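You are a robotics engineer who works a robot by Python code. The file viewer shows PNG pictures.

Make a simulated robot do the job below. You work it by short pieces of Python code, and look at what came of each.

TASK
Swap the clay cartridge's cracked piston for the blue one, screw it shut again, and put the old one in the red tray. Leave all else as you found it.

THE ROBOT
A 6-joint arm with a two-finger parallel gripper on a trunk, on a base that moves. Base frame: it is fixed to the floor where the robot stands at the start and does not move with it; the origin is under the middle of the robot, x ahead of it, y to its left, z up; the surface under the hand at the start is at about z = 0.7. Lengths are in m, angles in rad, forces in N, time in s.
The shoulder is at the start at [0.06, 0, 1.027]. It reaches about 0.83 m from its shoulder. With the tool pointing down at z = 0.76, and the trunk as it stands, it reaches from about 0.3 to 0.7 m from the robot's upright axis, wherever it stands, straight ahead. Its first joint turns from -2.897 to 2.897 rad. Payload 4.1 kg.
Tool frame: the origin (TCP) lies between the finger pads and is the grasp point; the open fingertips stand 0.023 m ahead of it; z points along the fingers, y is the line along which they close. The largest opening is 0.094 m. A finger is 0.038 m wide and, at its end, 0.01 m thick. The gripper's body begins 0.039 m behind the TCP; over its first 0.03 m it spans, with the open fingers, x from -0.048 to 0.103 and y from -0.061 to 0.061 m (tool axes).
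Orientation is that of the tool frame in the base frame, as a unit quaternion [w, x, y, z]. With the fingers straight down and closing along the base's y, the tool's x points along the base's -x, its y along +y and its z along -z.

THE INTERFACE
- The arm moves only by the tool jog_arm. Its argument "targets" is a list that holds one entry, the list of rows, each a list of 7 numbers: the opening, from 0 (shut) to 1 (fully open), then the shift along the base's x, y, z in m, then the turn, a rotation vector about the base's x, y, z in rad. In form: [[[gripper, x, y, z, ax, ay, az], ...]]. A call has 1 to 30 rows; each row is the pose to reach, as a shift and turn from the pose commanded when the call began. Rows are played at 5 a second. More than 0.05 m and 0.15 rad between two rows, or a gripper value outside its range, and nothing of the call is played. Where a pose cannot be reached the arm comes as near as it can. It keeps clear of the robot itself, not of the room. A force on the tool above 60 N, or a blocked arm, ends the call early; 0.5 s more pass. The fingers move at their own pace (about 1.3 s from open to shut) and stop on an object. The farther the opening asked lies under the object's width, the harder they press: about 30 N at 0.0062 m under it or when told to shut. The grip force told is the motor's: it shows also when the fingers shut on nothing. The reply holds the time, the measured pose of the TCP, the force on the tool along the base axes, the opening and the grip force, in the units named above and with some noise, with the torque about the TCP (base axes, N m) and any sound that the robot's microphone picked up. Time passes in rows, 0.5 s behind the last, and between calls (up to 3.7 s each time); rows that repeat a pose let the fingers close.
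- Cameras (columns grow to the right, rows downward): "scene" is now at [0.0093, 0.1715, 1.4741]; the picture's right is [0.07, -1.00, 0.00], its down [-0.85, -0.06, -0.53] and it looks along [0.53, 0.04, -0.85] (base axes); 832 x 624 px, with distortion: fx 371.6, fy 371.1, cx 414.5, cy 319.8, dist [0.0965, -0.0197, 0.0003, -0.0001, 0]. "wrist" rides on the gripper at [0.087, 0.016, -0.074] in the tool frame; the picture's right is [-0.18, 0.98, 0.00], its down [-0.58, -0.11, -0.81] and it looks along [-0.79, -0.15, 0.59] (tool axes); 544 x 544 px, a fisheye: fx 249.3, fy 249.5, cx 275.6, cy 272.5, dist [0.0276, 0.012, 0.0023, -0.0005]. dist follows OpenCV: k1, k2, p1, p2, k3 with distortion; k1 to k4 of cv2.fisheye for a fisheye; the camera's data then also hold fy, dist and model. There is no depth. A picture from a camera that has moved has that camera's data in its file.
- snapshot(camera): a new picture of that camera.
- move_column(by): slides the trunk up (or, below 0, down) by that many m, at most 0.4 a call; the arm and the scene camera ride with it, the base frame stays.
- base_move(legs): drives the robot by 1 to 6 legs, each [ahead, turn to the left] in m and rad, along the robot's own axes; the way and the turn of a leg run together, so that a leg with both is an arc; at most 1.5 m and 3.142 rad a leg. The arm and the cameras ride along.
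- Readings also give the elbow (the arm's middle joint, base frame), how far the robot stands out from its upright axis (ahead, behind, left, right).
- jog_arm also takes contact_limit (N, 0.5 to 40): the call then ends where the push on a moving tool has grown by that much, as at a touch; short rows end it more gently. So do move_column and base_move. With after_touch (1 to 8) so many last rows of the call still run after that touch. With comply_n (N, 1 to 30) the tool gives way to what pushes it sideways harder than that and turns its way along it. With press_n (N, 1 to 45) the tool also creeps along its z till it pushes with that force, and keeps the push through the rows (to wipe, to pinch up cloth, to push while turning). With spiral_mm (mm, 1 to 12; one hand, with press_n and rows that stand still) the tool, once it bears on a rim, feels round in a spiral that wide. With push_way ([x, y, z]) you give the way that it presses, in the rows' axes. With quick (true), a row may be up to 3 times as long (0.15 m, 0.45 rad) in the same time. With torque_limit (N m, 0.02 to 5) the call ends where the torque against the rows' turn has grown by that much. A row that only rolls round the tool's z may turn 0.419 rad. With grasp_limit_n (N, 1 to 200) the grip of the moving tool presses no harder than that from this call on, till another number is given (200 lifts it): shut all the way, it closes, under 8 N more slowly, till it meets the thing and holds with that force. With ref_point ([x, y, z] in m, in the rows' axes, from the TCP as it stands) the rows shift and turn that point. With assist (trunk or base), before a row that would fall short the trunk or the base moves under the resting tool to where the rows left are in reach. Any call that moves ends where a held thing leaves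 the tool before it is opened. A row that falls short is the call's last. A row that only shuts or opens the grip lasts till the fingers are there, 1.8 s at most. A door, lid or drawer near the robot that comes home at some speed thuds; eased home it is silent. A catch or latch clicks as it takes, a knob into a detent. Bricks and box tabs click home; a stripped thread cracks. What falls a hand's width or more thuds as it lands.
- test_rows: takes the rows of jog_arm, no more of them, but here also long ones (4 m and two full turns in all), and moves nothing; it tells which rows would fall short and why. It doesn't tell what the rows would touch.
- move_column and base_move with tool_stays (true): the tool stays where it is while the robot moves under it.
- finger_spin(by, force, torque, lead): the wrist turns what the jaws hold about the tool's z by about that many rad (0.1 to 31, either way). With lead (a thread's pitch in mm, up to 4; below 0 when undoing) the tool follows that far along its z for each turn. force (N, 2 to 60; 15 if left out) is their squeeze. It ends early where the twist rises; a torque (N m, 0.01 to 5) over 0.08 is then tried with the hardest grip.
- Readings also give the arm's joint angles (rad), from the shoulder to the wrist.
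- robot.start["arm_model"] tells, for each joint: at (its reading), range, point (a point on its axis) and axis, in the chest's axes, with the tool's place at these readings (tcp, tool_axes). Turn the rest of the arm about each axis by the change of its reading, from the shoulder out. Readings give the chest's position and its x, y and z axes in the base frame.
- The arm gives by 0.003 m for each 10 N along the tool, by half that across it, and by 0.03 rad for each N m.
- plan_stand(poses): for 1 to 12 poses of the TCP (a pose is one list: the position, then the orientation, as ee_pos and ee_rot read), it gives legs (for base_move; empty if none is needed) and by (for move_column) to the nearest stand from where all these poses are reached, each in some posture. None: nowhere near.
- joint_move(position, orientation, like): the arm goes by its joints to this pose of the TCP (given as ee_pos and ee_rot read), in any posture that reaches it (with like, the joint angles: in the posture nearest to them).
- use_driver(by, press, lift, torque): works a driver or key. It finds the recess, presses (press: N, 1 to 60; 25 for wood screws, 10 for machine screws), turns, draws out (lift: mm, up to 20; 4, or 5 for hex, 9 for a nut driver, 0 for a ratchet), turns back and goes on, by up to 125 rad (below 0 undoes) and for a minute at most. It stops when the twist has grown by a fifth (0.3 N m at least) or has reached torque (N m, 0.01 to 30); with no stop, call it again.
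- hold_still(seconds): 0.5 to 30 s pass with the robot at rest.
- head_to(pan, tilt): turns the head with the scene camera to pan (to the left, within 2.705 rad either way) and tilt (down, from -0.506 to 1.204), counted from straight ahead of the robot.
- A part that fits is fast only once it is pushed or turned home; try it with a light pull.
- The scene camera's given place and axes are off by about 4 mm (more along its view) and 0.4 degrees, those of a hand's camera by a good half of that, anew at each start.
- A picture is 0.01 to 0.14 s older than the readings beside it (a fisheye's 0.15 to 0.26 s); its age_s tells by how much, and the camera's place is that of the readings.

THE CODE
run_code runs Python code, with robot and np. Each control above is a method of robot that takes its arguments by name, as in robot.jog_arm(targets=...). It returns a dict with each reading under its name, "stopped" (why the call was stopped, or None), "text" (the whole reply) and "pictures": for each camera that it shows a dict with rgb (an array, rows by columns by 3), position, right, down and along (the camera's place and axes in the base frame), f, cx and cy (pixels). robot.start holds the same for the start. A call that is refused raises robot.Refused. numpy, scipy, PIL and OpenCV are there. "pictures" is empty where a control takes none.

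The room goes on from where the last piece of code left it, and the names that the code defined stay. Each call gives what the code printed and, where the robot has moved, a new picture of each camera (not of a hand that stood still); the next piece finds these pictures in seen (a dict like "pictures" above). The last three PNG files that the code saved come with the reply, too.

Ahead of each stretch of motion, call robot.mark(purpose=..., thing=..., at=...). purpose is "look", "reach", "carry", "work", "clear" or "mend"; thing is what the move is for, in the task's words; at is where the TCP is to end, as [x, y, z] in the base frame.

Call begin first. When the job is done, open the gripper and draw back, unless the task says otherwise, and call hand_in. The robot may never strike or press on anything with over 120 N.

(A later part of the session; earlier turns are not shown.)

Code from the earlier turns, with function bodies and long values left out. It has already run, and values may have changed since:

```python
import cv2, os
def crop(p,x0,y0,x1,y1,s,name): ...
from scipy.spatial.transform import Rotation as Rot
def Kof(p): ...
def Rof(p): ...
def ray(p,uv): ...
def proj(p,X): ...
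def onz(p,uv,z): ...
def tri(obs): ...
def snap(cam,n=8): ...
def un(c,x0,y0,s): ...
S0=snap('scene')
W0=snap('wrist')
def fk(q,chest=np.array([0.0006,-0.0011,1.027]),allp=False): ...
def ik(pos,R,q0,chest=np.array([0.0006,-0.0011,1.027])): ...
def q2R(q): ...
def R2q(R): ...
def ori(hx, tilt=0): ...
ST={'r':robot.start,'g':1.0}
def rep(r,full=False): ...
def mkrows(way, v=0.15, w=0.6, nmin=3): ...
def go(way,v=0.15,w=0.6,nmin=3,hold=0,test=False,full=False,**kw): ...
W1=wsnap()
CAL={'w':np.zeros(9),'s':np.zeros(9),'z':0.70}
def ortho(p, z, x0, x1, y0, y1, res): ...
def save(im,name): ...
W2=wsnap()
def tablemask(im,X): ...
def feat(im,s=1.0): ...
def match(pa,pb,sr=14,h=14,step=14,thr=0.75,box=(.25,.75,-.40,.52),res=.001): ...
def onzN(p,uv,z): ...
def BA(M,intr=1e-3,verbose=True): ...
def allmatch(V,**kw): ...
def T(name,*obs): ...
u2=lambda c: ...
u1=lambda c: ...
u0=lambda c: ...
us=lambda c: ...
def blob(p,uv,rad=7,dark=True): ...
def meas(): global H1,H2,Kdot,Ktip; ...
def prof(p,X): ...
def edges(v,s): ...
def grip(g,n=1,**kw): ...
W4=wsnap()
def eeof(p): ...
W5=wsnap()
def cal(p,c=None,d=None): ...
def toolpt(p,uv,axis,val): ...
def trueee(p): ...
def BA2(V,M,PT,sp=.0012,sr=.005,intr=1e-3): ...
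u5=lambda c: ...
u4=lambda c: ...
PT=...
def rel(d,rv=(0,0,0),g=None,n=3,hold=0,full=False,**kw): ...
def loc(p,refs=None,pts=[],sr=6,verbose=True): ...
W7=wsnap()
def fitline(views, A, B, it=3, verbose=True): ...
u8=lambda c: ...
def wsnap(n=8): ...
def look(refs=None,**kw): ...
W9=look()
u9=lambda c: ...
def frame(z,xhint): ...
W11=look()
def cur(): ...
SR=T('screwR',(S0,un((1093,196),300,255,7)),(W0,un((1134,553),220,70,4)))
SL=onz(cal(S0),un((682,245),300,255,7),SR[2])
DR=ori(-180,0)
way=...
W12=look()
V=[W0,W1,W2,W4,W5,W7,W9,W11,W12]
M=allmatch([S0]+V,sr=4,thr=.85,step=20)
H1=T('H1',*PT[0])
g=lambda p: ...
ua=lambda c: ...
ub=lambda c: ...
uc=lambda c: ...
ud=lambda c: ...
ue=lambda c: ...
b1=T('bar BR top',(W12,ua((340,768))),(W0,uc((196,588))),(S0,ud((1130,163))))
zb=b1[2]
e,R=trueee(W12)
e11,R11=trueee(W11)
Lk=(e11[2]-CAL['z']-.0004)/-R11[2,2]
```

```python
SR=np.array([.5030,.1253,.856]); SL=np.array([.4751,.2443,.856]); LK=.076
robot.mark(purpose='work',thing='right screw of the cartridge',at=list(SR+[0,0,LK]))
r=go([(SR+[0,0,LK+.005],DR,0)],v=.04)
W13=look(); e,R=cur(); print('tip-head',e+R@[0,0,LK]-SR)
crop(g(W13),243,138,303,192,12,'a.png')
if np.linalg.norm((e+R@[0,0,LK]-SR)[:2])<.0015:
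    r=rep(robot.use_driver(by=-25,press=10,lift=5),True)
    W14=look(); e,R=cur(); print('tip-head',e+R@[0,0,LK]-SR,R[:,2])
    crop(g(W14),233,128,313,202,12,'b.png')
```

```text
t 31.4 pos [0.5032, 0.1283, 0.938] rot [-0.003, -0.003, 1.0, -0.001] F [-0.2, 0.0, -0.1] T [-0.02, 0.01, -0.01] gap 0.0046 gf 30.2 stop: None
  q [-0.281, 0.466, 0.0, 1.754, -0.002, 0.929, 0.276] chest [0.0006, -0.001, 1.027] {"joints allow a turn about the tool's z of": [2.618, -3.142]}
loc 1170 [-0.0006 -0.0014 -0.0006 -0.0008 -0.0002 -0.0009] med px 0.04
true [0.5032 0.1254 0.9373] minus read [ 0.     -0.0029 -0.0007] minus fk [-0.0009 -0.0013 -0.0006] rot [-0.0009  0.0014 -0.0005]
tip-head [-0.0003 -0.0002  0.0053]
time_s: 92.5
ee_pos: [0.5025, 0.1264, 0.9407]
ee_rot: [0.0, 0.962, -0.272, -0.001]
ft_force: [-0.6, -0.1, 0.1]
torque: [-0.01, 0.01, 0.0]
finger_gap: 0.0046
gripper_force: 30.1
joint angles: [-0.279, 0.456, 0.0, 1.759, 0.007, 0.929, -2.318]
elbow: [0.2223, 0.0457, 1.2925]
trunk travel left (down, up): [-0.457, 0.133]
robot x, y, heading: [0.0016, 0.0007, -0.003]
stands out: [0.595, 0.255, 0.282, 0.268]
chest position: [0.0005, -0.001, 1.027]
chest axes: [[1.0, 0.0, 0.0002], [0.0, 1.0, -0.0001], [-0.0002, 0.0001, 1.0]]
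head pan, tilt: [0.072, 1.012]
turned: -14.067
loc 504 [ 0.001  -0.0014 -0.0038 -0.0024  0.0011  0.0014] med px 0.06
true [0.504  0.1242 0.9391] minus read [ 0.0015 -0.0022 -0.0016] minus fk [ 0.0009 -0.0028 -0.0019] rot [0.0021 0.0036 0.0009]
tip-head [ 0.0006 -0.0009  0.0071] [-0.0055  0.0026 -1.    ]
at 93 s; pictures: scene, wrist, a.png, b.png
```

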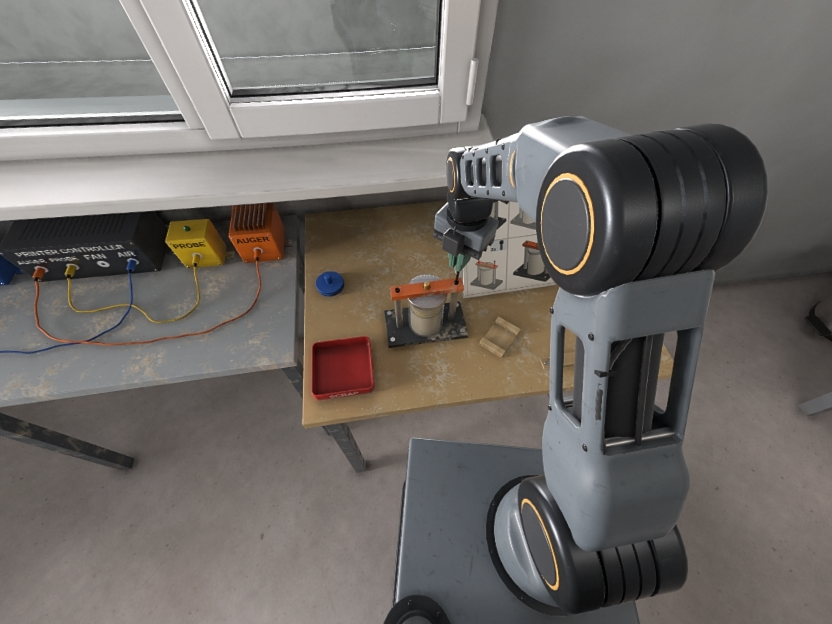

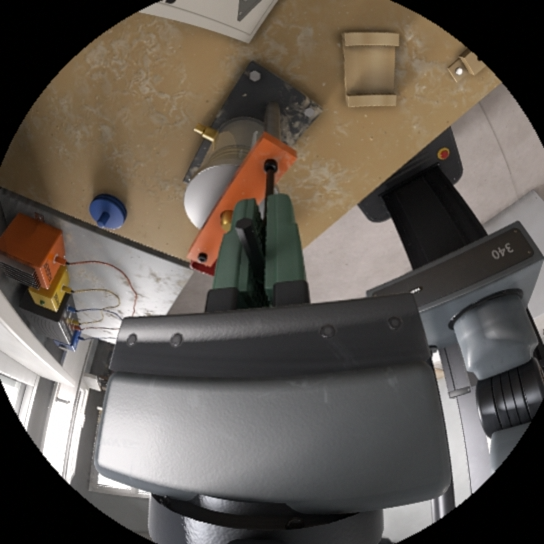

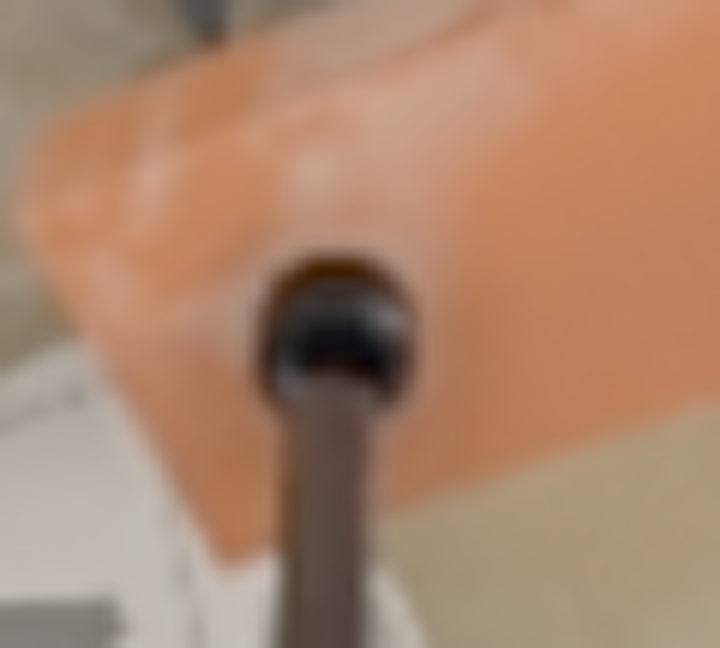

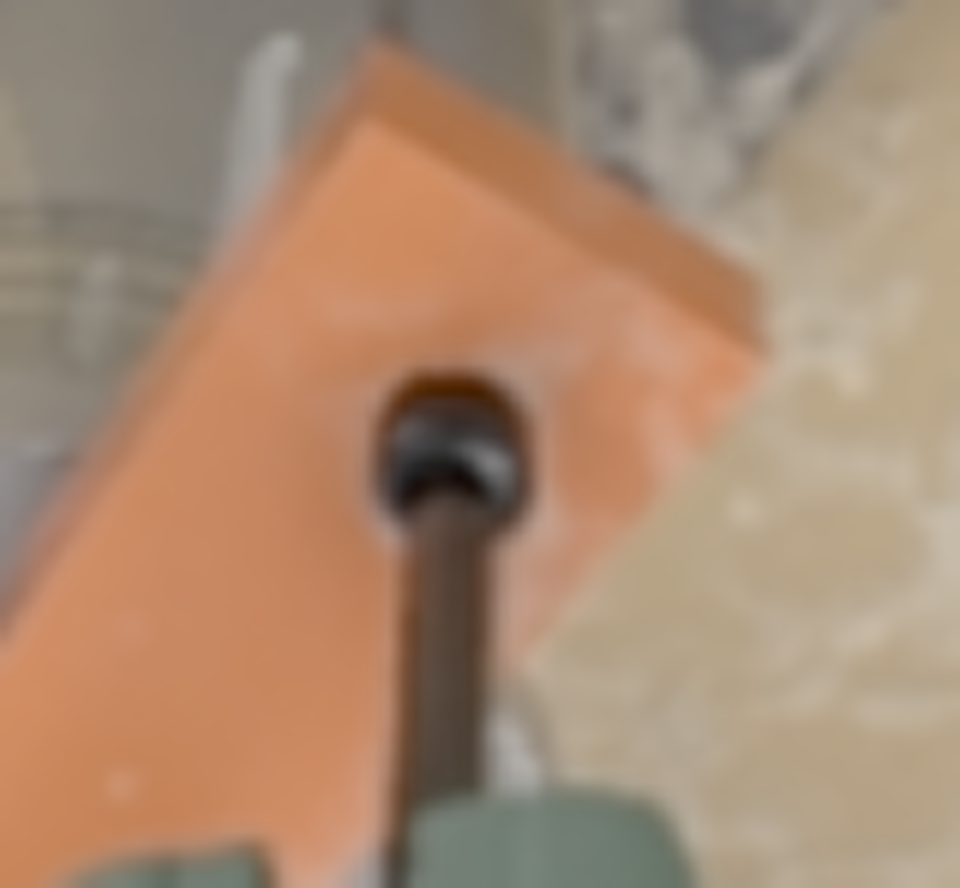

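```python
uf=lambda c:un(c,233,128,12)
T('bar BR top',(W12,ua((340,768))),(W14,uf((368,115))),(W0,uc((196,588))))
T('bar FR top',(W12,ua((88,300))),(W14,uf((772,358))),(W0,uc((258,345))))
def circ(c,r,n=72):
    t=np.linspace(0,2*np.pi,n+1); return np.array(c)+np.c_[r*np.cos(t),r*np.sin(t),0*t]
def over(p,x0,y0,x1,y1,s,curves,name=None,gam=.6):
    im=255*(p['rgb'][y0:y1,x0:x1].astype(np.float32)/255)**gam; im=np.ascontiguousarray(np.clip(cv2.resize(im,None,fx=s,fy=s,interpolation=cv2.INTER_CUBIC),0,255).astype(np.uint8))
    cols=[(0,255,0),(0,255,255),(255,255,0),(255,0,255),(255,255,255),(0,0,255)]
    for i,c in enumerate(curves):
        uv=(proj(cal(p),c)-[x0,y0]+.5)*s-.5; cv2.polylines(im,[np.round(uv*16).astype(np.int32)],False,cols[i%6],1,cv2.LINE_AA,4)
    if name: save(im,name)
    return im
a=over(W13,255,148,287,180,18,[circ(SR,.005),circ(SR-[0,0,.006],.005)]); b=over(W14,255,148,287,180,18,[circ(SR,.005),circ(SR-[0,0,.006],.005),circ(SR-[0,0,.0038],.005)])
S14=snap('scene',16)
c=over(S0,448,274,464,290,36,[]); d=over(S14,448,274,464,290,36,[])
save(np.vstack([np.hstack([a,b]),np.hstack([c,d])]),'a.png')
crop(W14,70,50,330,290,4,'b.png')
```

```text
bar BR top [0.5202 0.115  0.8495] [[0.5, 0.0], [0.4, 0.8], [-0.5, 0.2]]
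bar FR top [0.4934 0.1087 0.849 ] [[0.1, 0.8], [-0.0, 0.7], [-0.3, -0.4]]
at 93 s; pictures: a.png, b.png
```

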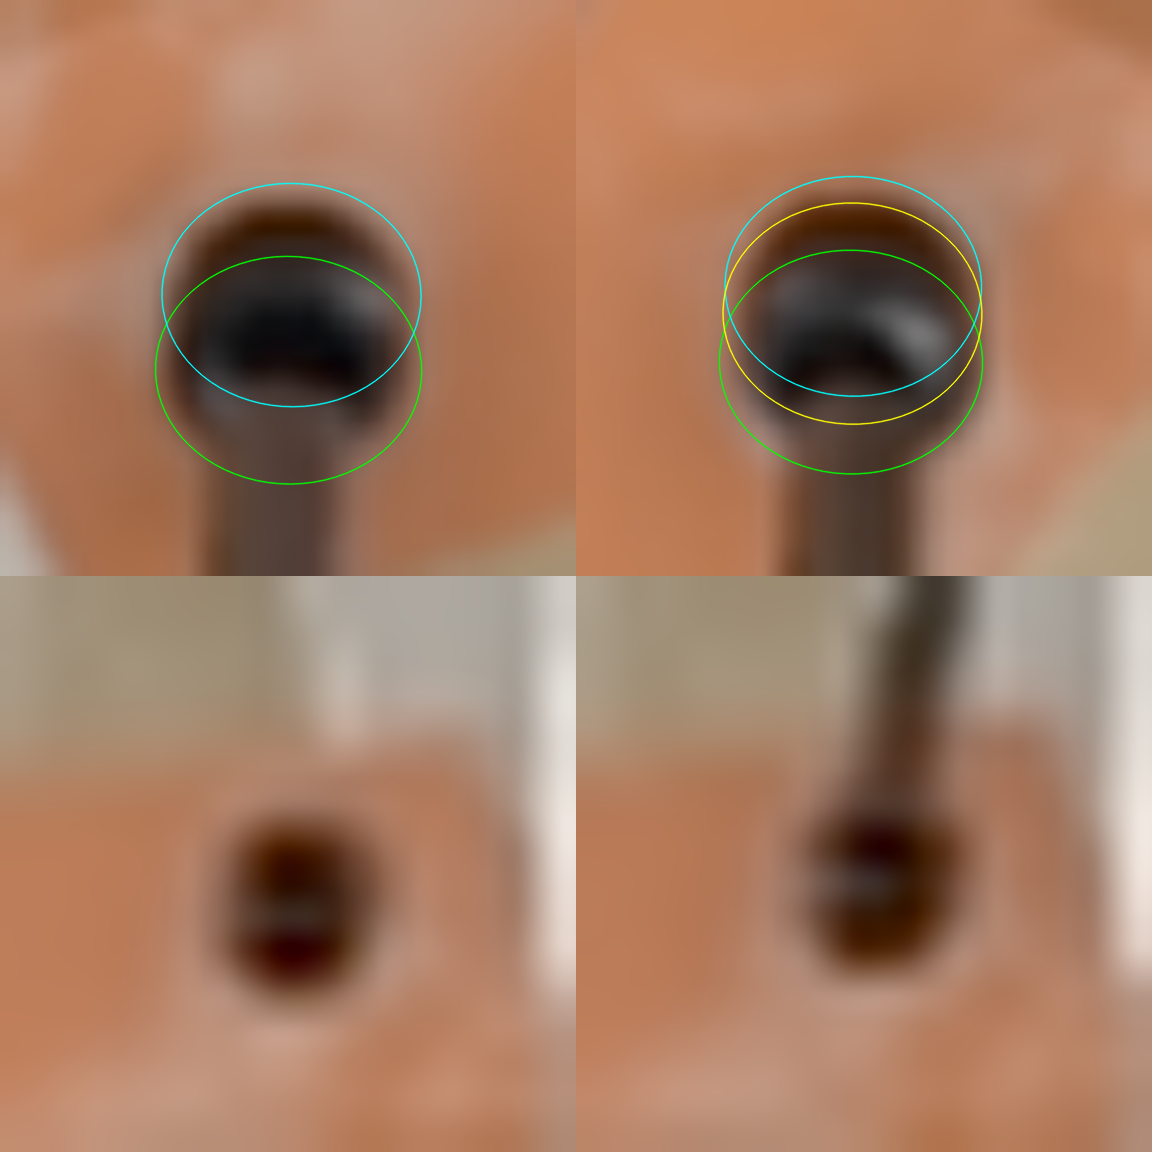

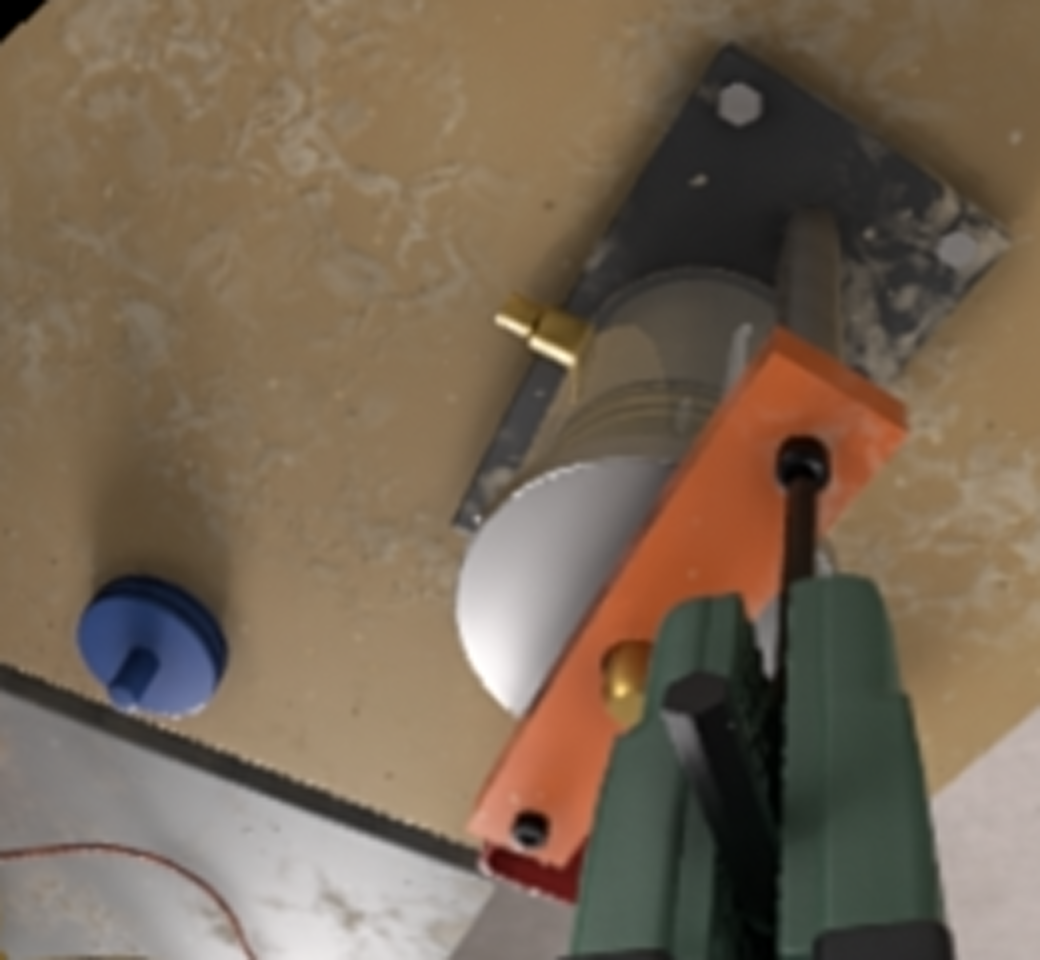

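```python
REF=[S0,W1,W9,W12,W14]
e,R=cur()
robot.mark(purpose='carry',thing='hex key',at=list(SL+[0,0,LK+.005]))
DR2=ori(-200,0)
way=[(e+[0,0,.014],ori(-45,0),0),((SR+SL)/2+[0,0,LK+.026],ori(-115,0),0),(SL+[0,0,LK+.018],ori(-188,0),0),(SL+[0,0,LK+.006],DR2,0)]
go(way,w=.7,test=True)
r=go(way,v=.08,w=.7)
W15=look(); e,R=cur(); print('tip-head',e+R@[0,0,LK]-SL,R[:,2])
over(W15,250,143,292,185,18,[circ(SL,.005),circ(SL-[0,0,.006],.005),circ(e+R@[0,0,LK],.0027)],'a.png')
```

```text
24 every row is in reach
t 97.7 pos [0.4736, 0.2468, 0.9392] rot [-0.002, 0.171, 0.985, 0.002] F [0.0, -0.3, -0.4] T [0.0, 0.02, 0.01] gap 0.0046 gf 29.9 stop: None
  q [-0.538, 0.515, 0.0, 1.669, 0.005, 0.956, 0.88] chest [0.0006, -0.0011, 1.027] {"joints allow a turn about the tool's z of": [2.094, -3.84]}
loc 1146 [-0.002  -0.002  -0.0001 -0.0027 -0.0017  0.0094] med px 0.08
true [0.4727 0.2443 0.9397] minus read [-0.0009 -0.0025  0.0005] minus fk [-0.0013 -0.0021 -0.    ] rot [-0.0013 -0.0037  0.009 ]
tip-head [-0.0023  0.0003  0.0077] [ 0.0004  0.0033 -1.    ]
at 98 s; pictures: scene, wrist, a.png
```

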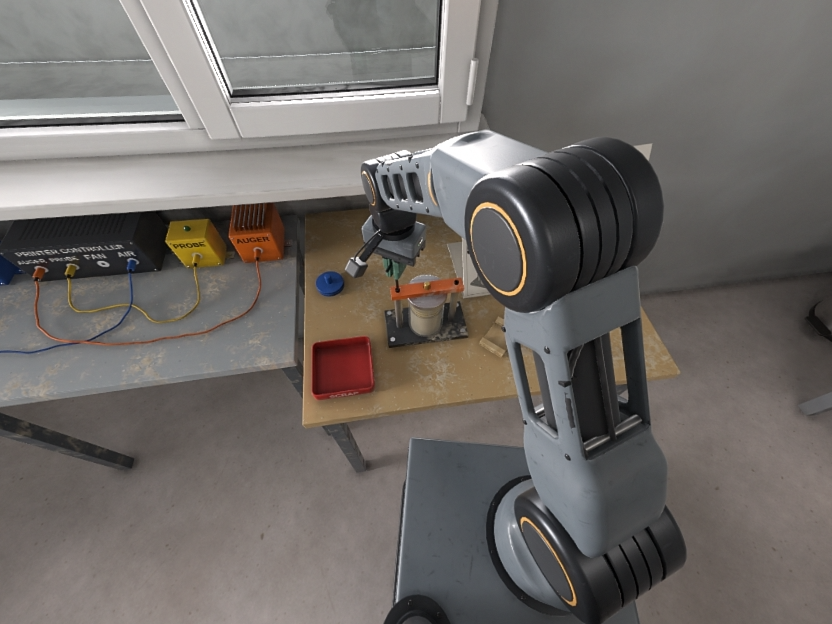

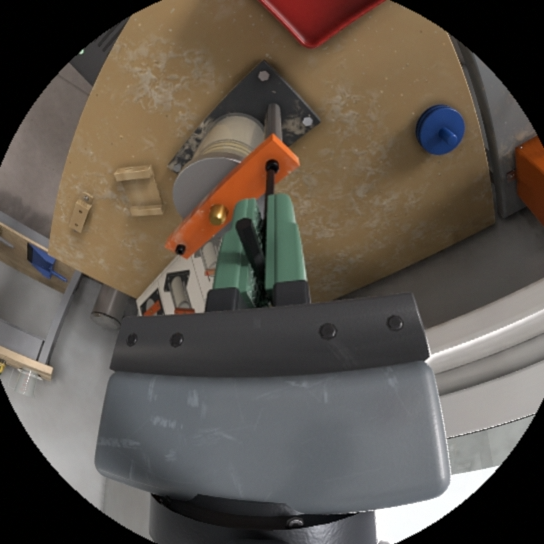

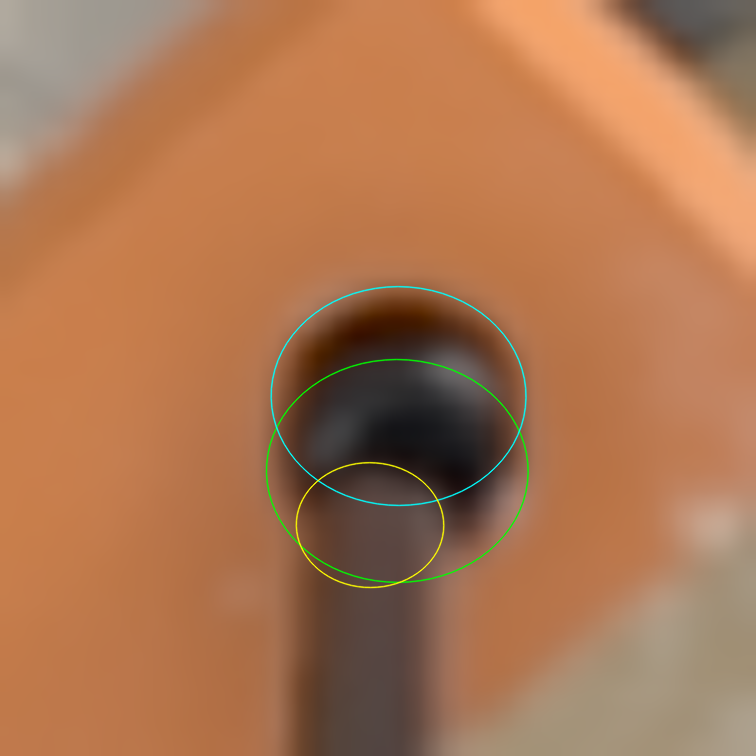

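```python
robot.mark(purpose='work',thing='left screw of the cartridge',at=list(SL+[0,0,LK]))
r=rel([.0023,0,-.003],n=2)
r=rep(robot.use_driver(by=-3.5,press=10,lift=5),True)
W16=look(); e,R=cur(); print('tip-head',e+R@[0,0,LK]-SL,R[:,2])
over(W16,250,143,292,185,18,[circ(SL,.005),circ(SL-[0,0,.006],.005),circ(e+R@[0,0,LK],.0027)],'a.png')
```

```text
t 98.3 pos [0.474, 0.248, 0.9361] rot [-0.002, 0.17, 0.985, 0.001] F [0.7, -0.2, -0.2] T [-0.05, -0.01, 0.03] gap 0.0046 gf 29.5 stop: None
  q [-0.536, 0.525, 0.0, 1.662, 0.005, 0.955, 0.876] chest [0.0007, -0.0009, 1.027] {"joints allow a turn about the tool's z of": [2.094, -3.84]}
time_s: 135.4
ee_pos: [0.4741, 0.2495, 0.9305]
ee_rot: [0.002, 0.868, -0.497, -0.001]
ft_force: [-0.2, 0.2, -0.3]
torque: [0.01, 0.01, 0.01]
finger_gap: 0.0046
gripper_force: 29.6
joint angles: [-0.539, 0.538, 0.0, 1.662, 0.0, 0.946, -1.562]
elbow: [0.2211, 0.0982, 1.2772]
trunk travel left (down, up): [-0.457, 0.133]
robot x, y, heading: [0.0016, 0.0007, -0.003]
stands out: [0.531, 0.255, 0.302, 0.268]
chest position: [0.0005, -0.001, 1.0271]
chest axes: [[1.0, 0.0, 0.0001], [0.0, 1.0, -0.0001], [-0.0001, 0.0001, 1.0]]
head pan, tilt: [0.072, 1.012]
turned: -3.491
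loc 626 [-0.0004 -0.004  -0.0013 -0.0008  0.0013  0.0003] med px 0.08
true [0.4759 0.2435 0.9301] minus read [ 0.0018 -0.006  -0.0004] minus fk [ 0.     -0.004  -0.0006] rot [-0.0016  0.0013 -0.0003]
tip-head [ 0.0005 -0.0011 -0.0019] [-0.005  -0.0041 -1.    ]
at 135 s; pictures: scene, wrist, a.png
```

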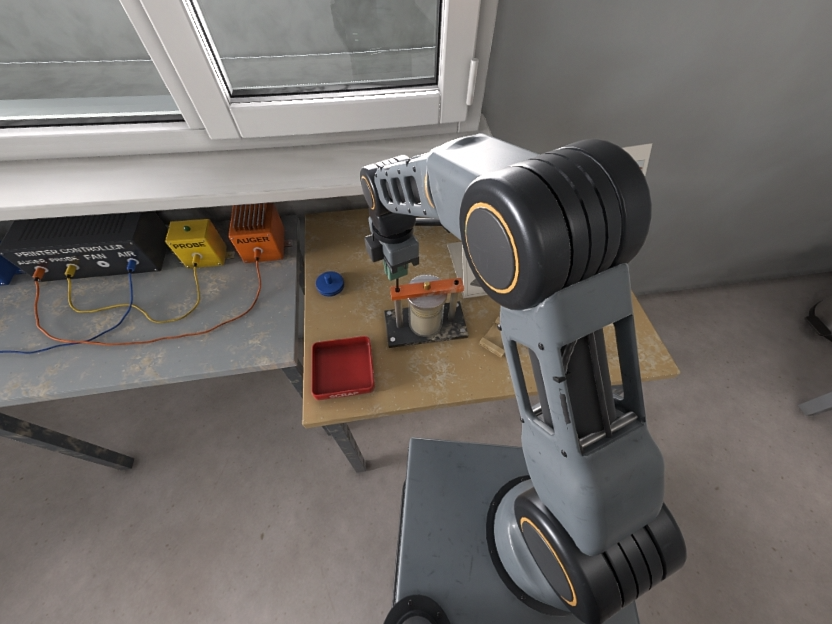

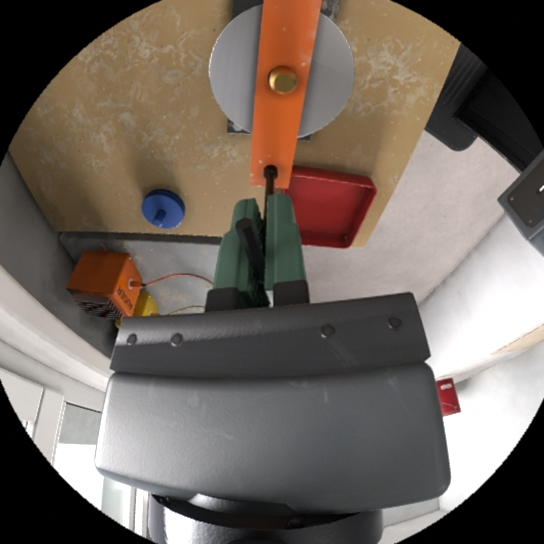

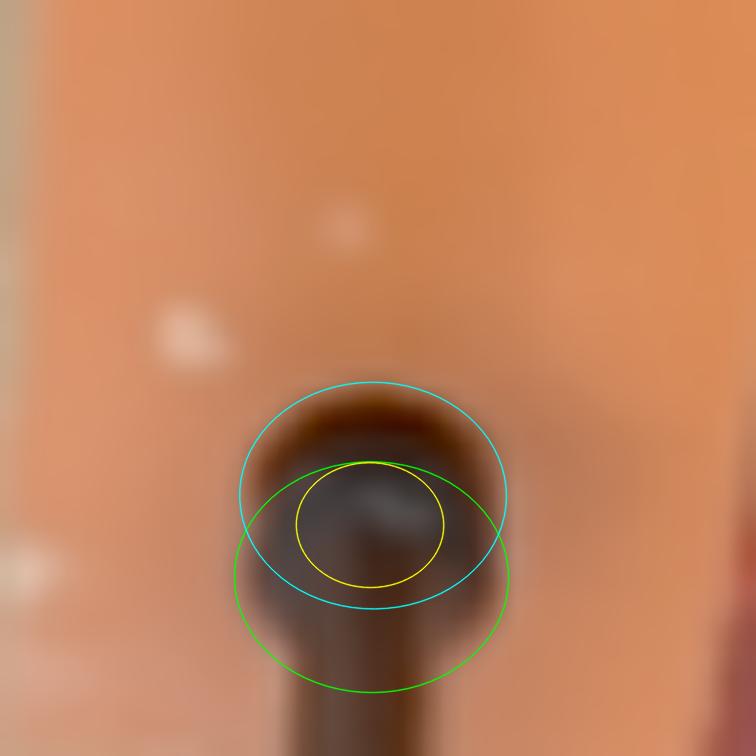

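```python
e,R=cur(); PKR=ori(-180,0)
robot.mark(purpose='carry',thing='hex key',at=[H1[0],H1[1],.776])
way=[(e+[0,0,.008],R,0),(e+[0,0,.025],R,0),((.455,.17,.96),ori(-100,0),0),((.425,0,.90),ori(-160,0),0),(H1+[0,0.004,LK+.035],PKR,0),(H1+[0,-.002,LK+.006],PKR,0)]
go(way,v=.13,w=.7,test=True)
r=go(way,v=.13,w=.7)
W17=look([W1,W2,W9,W11]); S17=snap('scene',16); e,R=cur(); print('tip-hole',e+R@[0,0,LK]-H1,R[:,2])
over(W17,250,143,292,185,18,[circ(H1,.0035),circ(e+R@[0,0,LK],.0027)],'a.png')
c=over(S0,389,282,405,298,30,[]); d=over(S17,389,282,405,298,30,[]); save(np.hstack([c,d]),'b.png')
print(blob(S0,(397,289.5),4),blob(S17,(397,289.5),4),blob(S0,(456,282.5),4),blob(S17,(456,282.5),4))
```

```text
22 every row is in reach
t 140.2 pos [0.4175, -0.1161, 0.7937] rot [-0.001, -0.001, 1.0, -0.006] F [0.0, 0.1, 0.5] T [0.0, 0.02, -0.03] gap 0.0046 gf 30.2 stop: None
  q [0.309, 0.597, 0.0, 2.128, -0.028, 0.415, -0.286] chest [0.0007, -0.0011, 1.027] {"joints allow a turn about the tool's z of": [3.316, -2.618]}
loc 265 [-0.0005  0.001   0.0007 -0.0011  0.     -0.0008] med px 0.07
true [ 0.4171 -0.1158  0.7967] minus read [-0.0004  0.0003  0.003 ] minus fk [-0.0004  0.0014  0.0022] rot [ 0.0008 -0.0007  0.0002]
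tip-hole [-0.0006  0.0024  0.0081] [-0.0012 -0.0112 -0.9999]
(array([396.9857, 289.8966]), np.float64(4.958535188870333)) (array([397.0356, 289.5198]), np.float64(4.908513478472084)) (array([455.7421, 282.8017]), np.float64(4.771612472454742)) (array([456.0659, 281.9472]), np.float64(4.788803306941359))
at 140 s; pictures: scene, wrist, a.png, b.png
```

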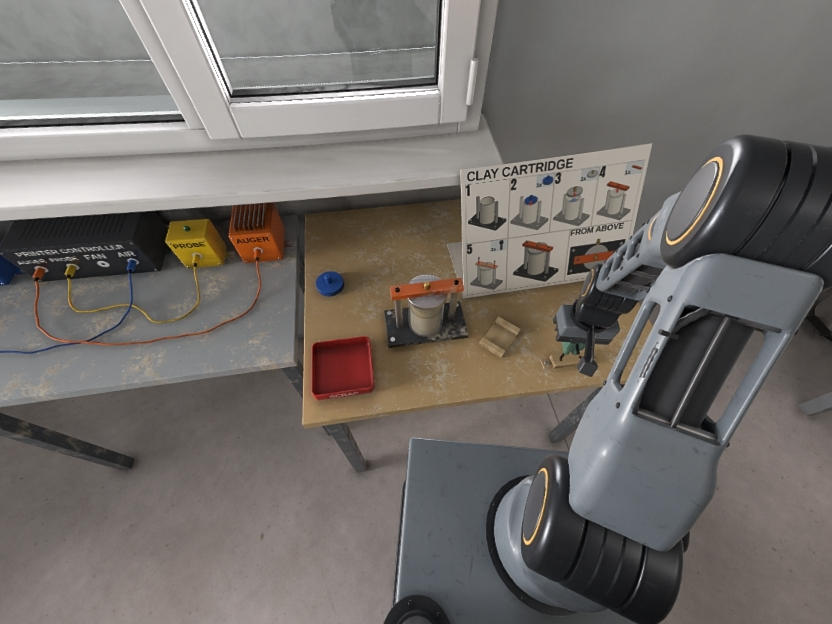

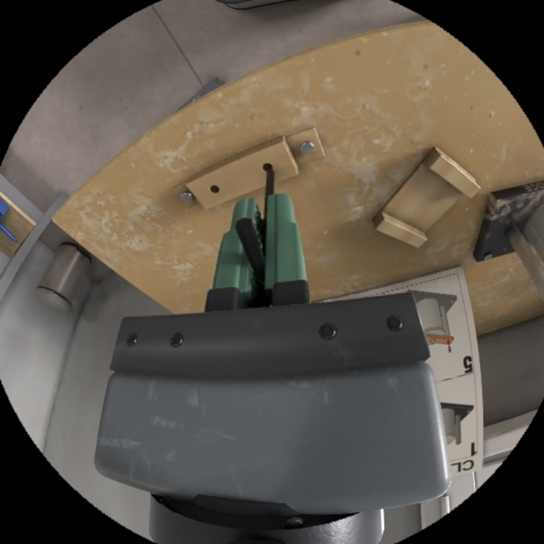

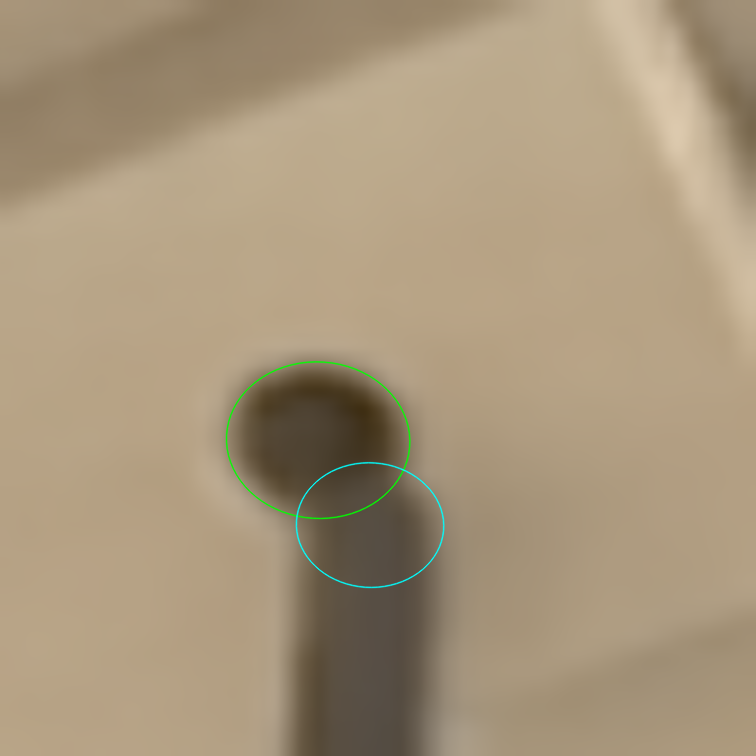

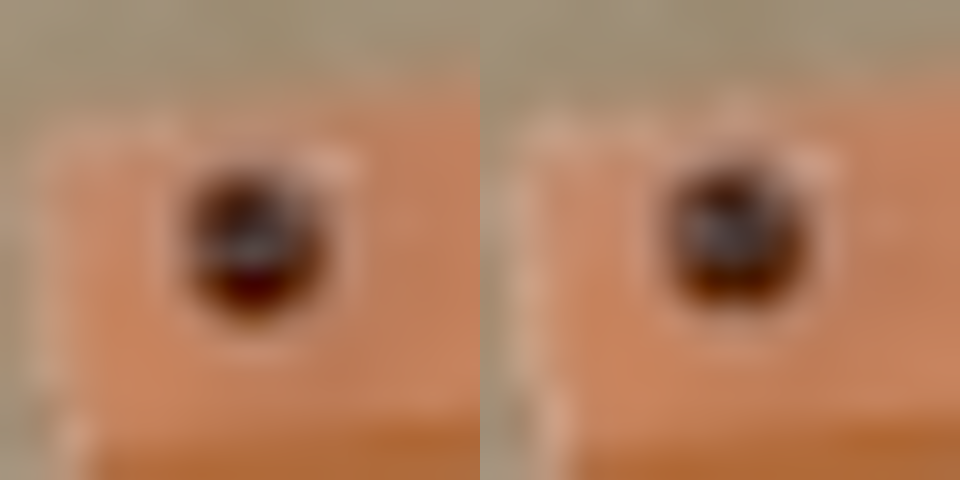

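```python
def rows_do(lst,full=False,**kw):
    rows=[[float(v) for v in (list(x)+[0,0,0])[:7]] for x in lst]
    r=rep(robot.jog_arm(targets=[rows],**kw),full); ST['g']=rows[-1][0]; return r
d=H1-(e+R@[0,0,LK])
r=rows_do([[0,d[0]*.6,d[1]*.6,-.002],[0,d[0],d[1],-.004]]+[[0,d[0],d[1],z] for z in np.linspace(-.006,-.0225,9)],contact_limit=3)
W18=look([W1,W2,W9,W11]); e,R=cur(); tip=e+R@[0,0,LK]; print('tip-hole',tip-H1)
if tip[2]<.702:
    robot.mark(purpose='clear',thing='hex key',at=list(e+[0,0,.06]))
    grip(.3)
    W19=wsnap(); crop(W19,200,100,360,320,5,'a.png')
```

```text
t 141.8 pos [0.4196, -0.1185, 0.7885] rot [-0.001, 0.001, 1.0, -0.003] F [-0.9, -0.4, 0.5] T [0.0, 0.0, -0.03] gap 0.0046 gf 30.0 stop: stopped in row 5: the force on the tool changed by as much as was asked; the commanded pose now lies on the row's line, as far along as the tool got
  q [0.316, 0.62, 0.0, 2.115, -0.017, 0.405, -0.298] chest [0.0006, -0.0011, 1.027] {"joints allow a turn about the tool's z of": [3.316, -2.618], 'stopped in row 5': "the force on the tool changed by as much as was asked; the commanded pose now lies on the row's line, as far along as the tool got"}
loc 270 [-0.0003 -0.0005  0.0003 -0.0009 -0.0017 -0.0013] med px 0.07
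true [ 0.4187 -0.1185  0.7889] minus read [-0.0009  0.      0.0004] minus fk [-0.0005  0.0012  0.0009] rot [-0.0014 -0.0027 -0.0012]
tip-hole [ 0.0011 -0.      0.0004]
at 142 s; pictures: scene, wrist
```

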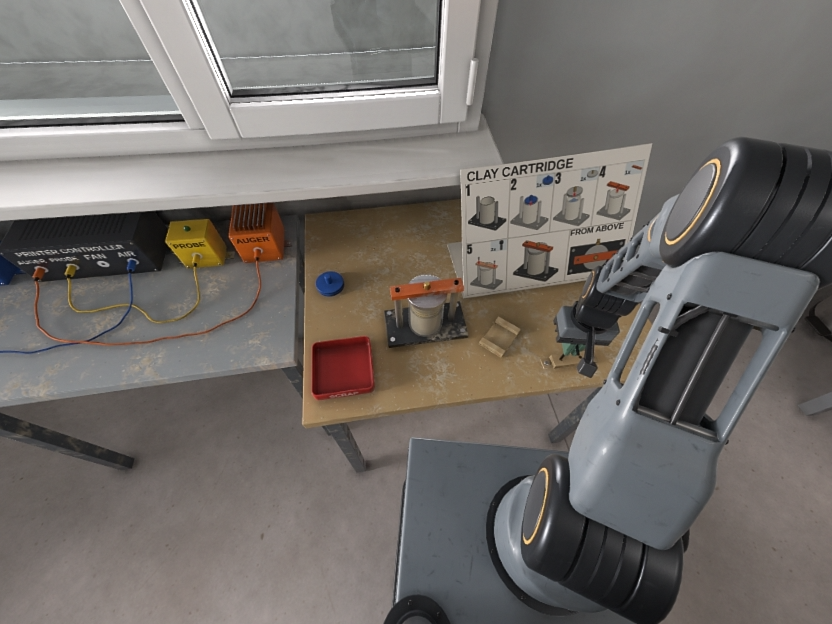

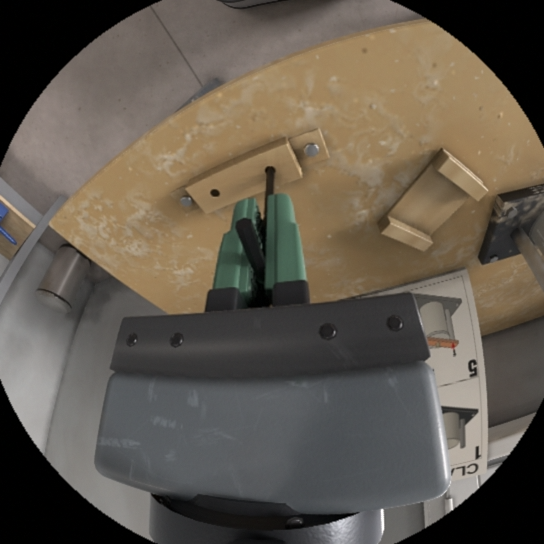

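```python
r=rows_do([[0,-.0012,0,.0003]]+[[0,-.0013,0,z] for z in np.linspace(-.001,-.0145,8)],contact_limit=3)
W18=look([W1,W2,W9,W11]); e,R=cur(); tip=e+R@[0,0,LK]; print('tip-hole',tip-H1)
if tip[2]<.702:
    robot.mark(purpose='clear',thing='hex key',at=list(e+[0,0,.06]))
    grip(.3)
    W19=wsnap(); crop(W19,200,100,360,320,5,'a.png')
else: over(W18,250,143,292,185,18,[circ(H1,.0035),circ(tip,.0027)],'a.png')
```

```text
t 144.3 pos [0.4168, -0.1181, 0.7753] rot [-0.001, 0.001, 1.0, -0.003] F [0.4, 0.1, 0.2] T [0.01, 0.02, 0.0] gap 0.0046 gf 29.7 stop: stopped in row 9: the force on the tool changed by as much as was asked; the commanded pose now lies on the row's line, as far along as the tool got
  q [0.318, 0.656, 0.0, 2.112, -0.019, 0.374, -0.298] chest [0.0006, -0.0011, 1.027] {"joints allow a turn about the tool's z of": [3.316, -2.618], 'stopped in row 9': "the force on the tool changed by as much as was asked; the commanded pose now lies on the row's line, as far along as the tool got"}
loc 249 [-0.0006  0.0008 -0.0001 -0.0023  0.0004  0.0005] med px 0.07
true [ 0.4173 -0.1186  0.7762] minus read [ 0.0005 -0.0005  0.0009] minus fk [0.0002 0.0012 0.0012] rot [-0.0011 -0.0022 -0.001 ]
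tip-hole [-0.0003 -0.0001 -0.0124]
t 145.0 pos [0.4163, -0.1181, 0.775] rot [-0.001, 0.001, 1.0, -0.003] F [0.0, 0.0, 0.2] T [-0.02, 0.01, 0.03] gap 0.0285 gf 0.0 stop: None
  q [0.318, 0.654, 0.0, 2.114, -0.019, 0.372, -0.298] chest [0.0007, -0.0011, 1.027] {'mean force': [0.04, 0.02, 0.07], "joints allow a turn about the tool's z of": [3.316, -2.618]}
at 145 s; pictures: scene, wrist, a.png
```

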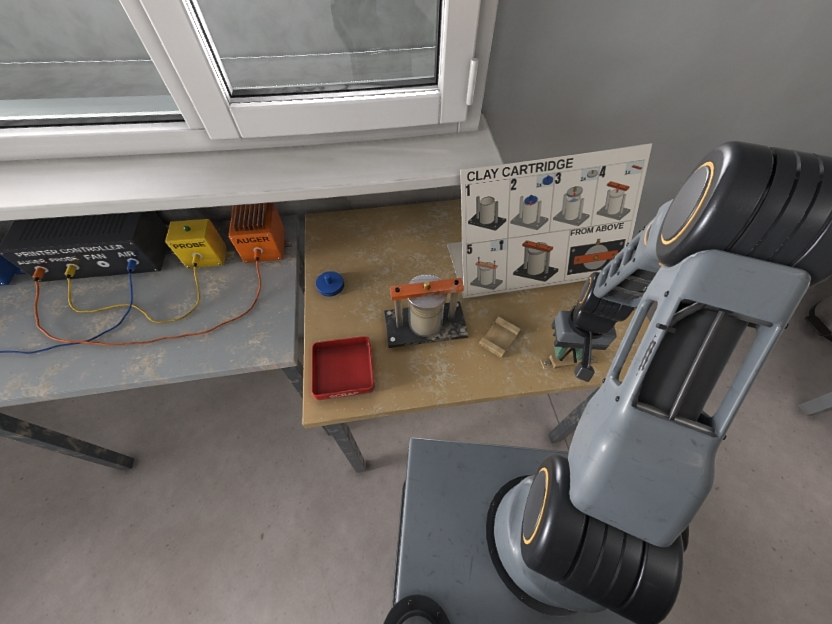

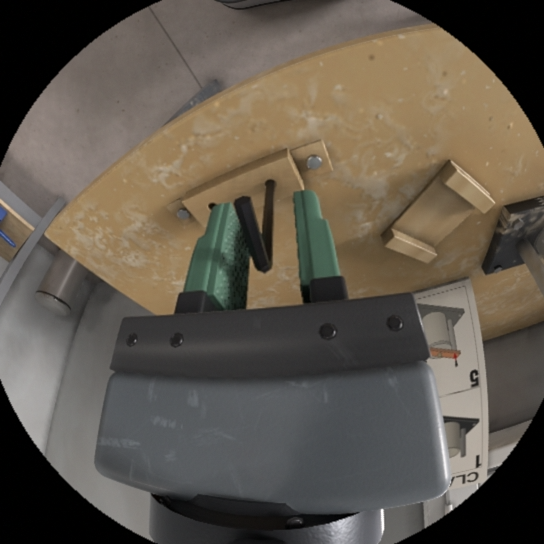

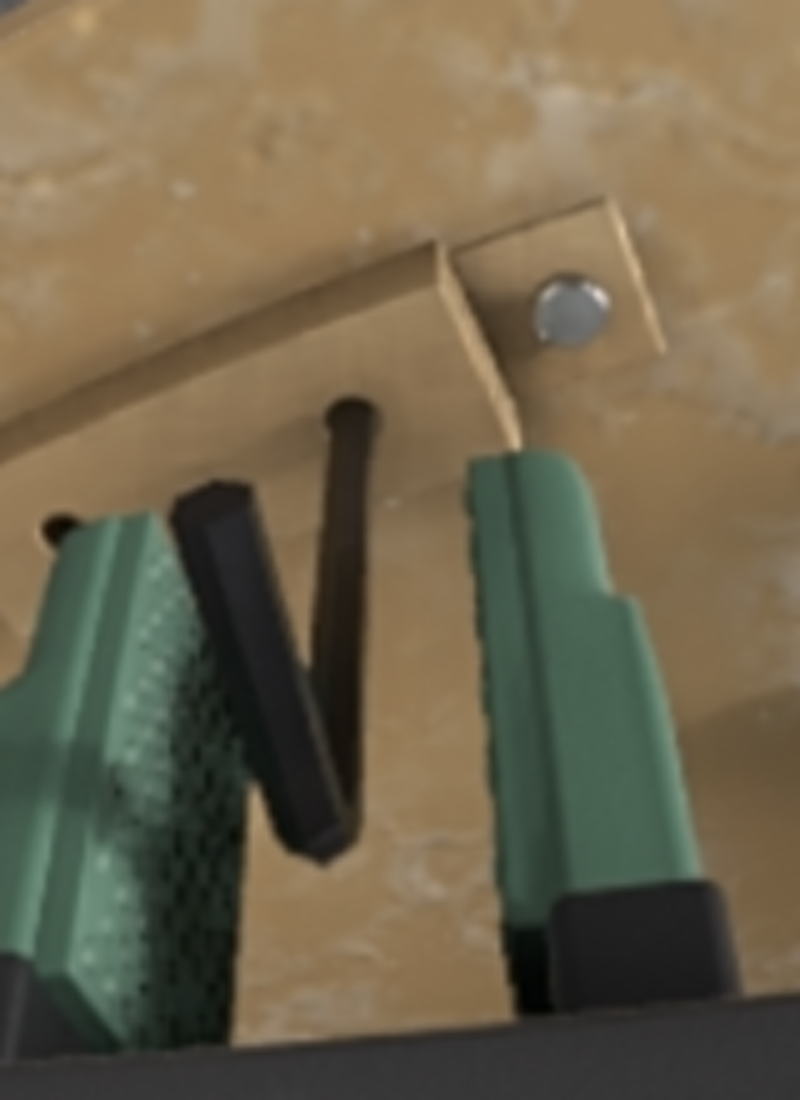

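```python
e,R=cur(); FT=.023
robot.mark(purpose='reach',thing='right screw of the cartridge',at=[SR[0],SR[1],.8755])
way=[(e+[0,0,.05],R,.3),((.425,-.09,.875),R,.28),((.485,.07,.91),ori(-195,0),.22),((SR[0],SR[1]+.002,.905),DR2,.22),((SR[0],SR[1]+.002,.887),DR2,.22)]
r=go(way,v=.13)
W20=look(); e,R=cur(); print('ftip-head',e+R@[0,0,FT]-SR,R[:,2])
over(W20,235,175,315,255,12,[circ(SR+[0,0,.0022],.005),circ(SR-[0,0,.0038],.005),circ(SR-[0,0,.006],.0033)],'a.png')
```

```text
t 148.6 pos [0.5033, 0.128, 0.8882] rot [0.0, 0.174, 0.985, -0.001] F [-0.4, -0.2, 0.3] T [-0.04, -0.02, -0.03] gap 0.0221 gf 0.1 stop: None
  q [-0.283, 0.553, 0.0, 1.789, -0.002, 0.801, 0.632] chest [0.0007, -0.001, 1.027] {"joints allow a turn about the tool's z of": [2.269, -3.491]}
loc 1014 [-0.0015 -0.0025  0.0003 -0.0009  0.0007 -0.0006] med px 0.06
true [0.5025 0.1259 0.8888] minus read [-0.0008 -0.0021  0.0006] minus fk [-0.0013 -0.0016  0.0009] rot [-0.0001  0.0018 -0.    ]
ftip-head [-0.0006  0.0006  0.0098] [-0.0022 -0.002  -1.    ]
at 149 s; pictures: scene, wrist, a.png
```

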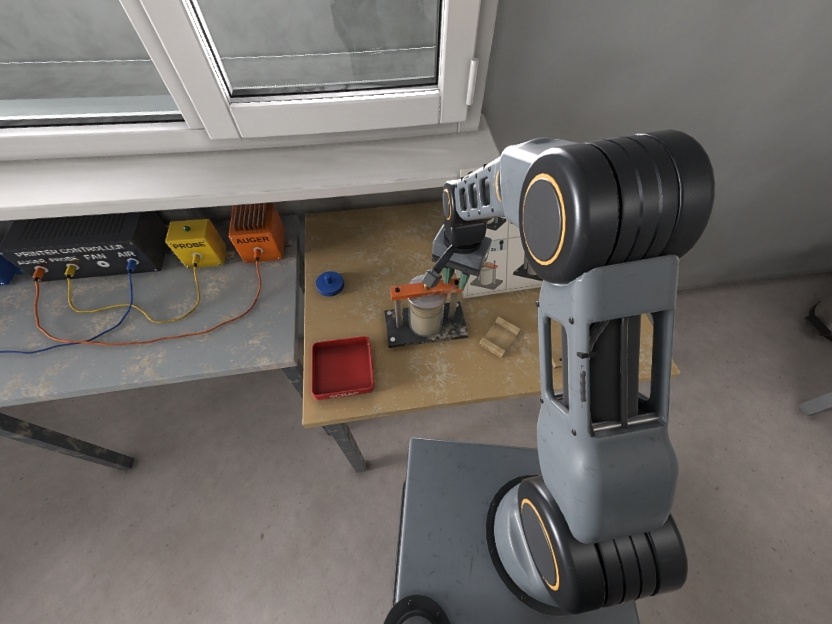

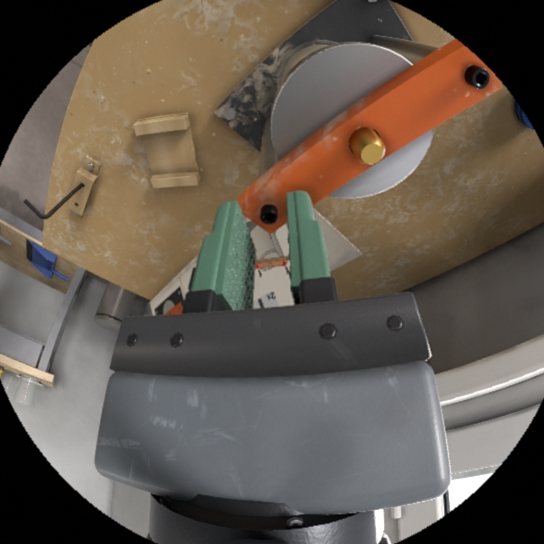

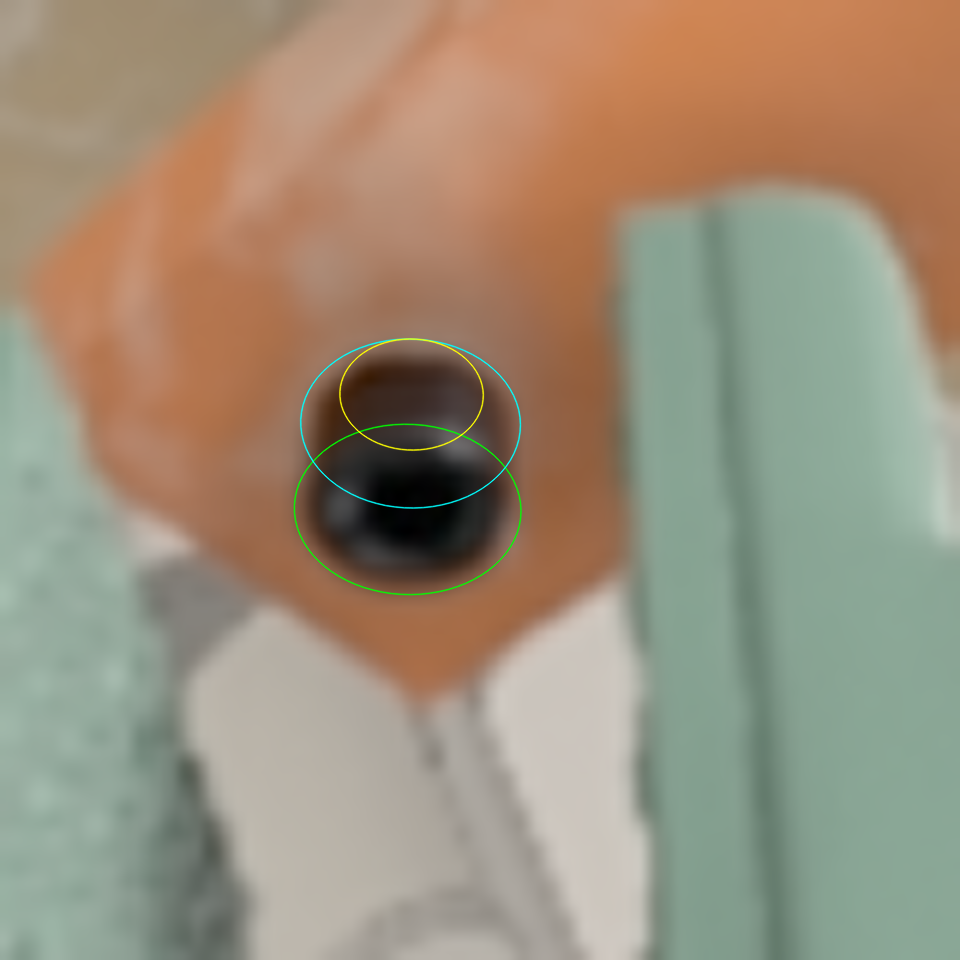

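```python
r=go([((SR[0],SR[1],.8752),DR2,.2)],v=.03,contact_limit=4)
robot.mark(purpose='work',thing='right screw of the cartridge',at=[SR[0],SR[1],.88])
grip(0)
W21=look(); e,R=cur(); print('ftip-head',e+R@[0,0,FT]-SR,R[:,2])
crop(g(W21),225,175,315,275,10,'a.png')
```

```text
t 149.8 pos [0.5028, 0.1279, 0.8744] rot [0.001, 0.174, 0.985, -0.001] F [0.3, -1.1, 3.4] T [0.03, -0.02, -0.03] gap 0.019 gf 0.0 stop: None
  q [-0.281, 0.578, 0.0, 1.794, -0.002, 0.771, 0.63] chest [0.0005, -0.0011, 1.0271] {"joints allow a turn about the tool's z of": [2.269, -3.491]}
t 150.8 pos [0.5027, 0.1277, 0.8744] rot [0.001, 0.173, 0.985, -0.001] F [0.1, -0.4, 4.4] T [-0.02, 0.07, 0.02] gap 0.0088 gf 29.6 stop: None
  q [-0.281, 0.578, 0.0, 1.794, 0.0, 0.771, 0.63] chest [0.0003, -0.0011, 1.0271] {'mean force': [-0.51, -0.68, 4.74], "joints allow a turn about the tool's z of": [2.269, -3.491]}
loc 958 [-0.0015 -0.0026 -0.0007  0.0011  0.     -0.001 ] med px 0.07
true [0.5026 0.1253 0.875 ] minus read [-0.0001 -0.0024  0.0006] minus fk [-0.0007 -0.0014 -0.0001] rot [ 0.0015  0.0025 -0.0006]
ftip-head [-0.0005 -0.     -0.004 ] [-0.0008 -0.0008 -1.    ]
at 151 s; pictures: scene, wrist, a.png
```

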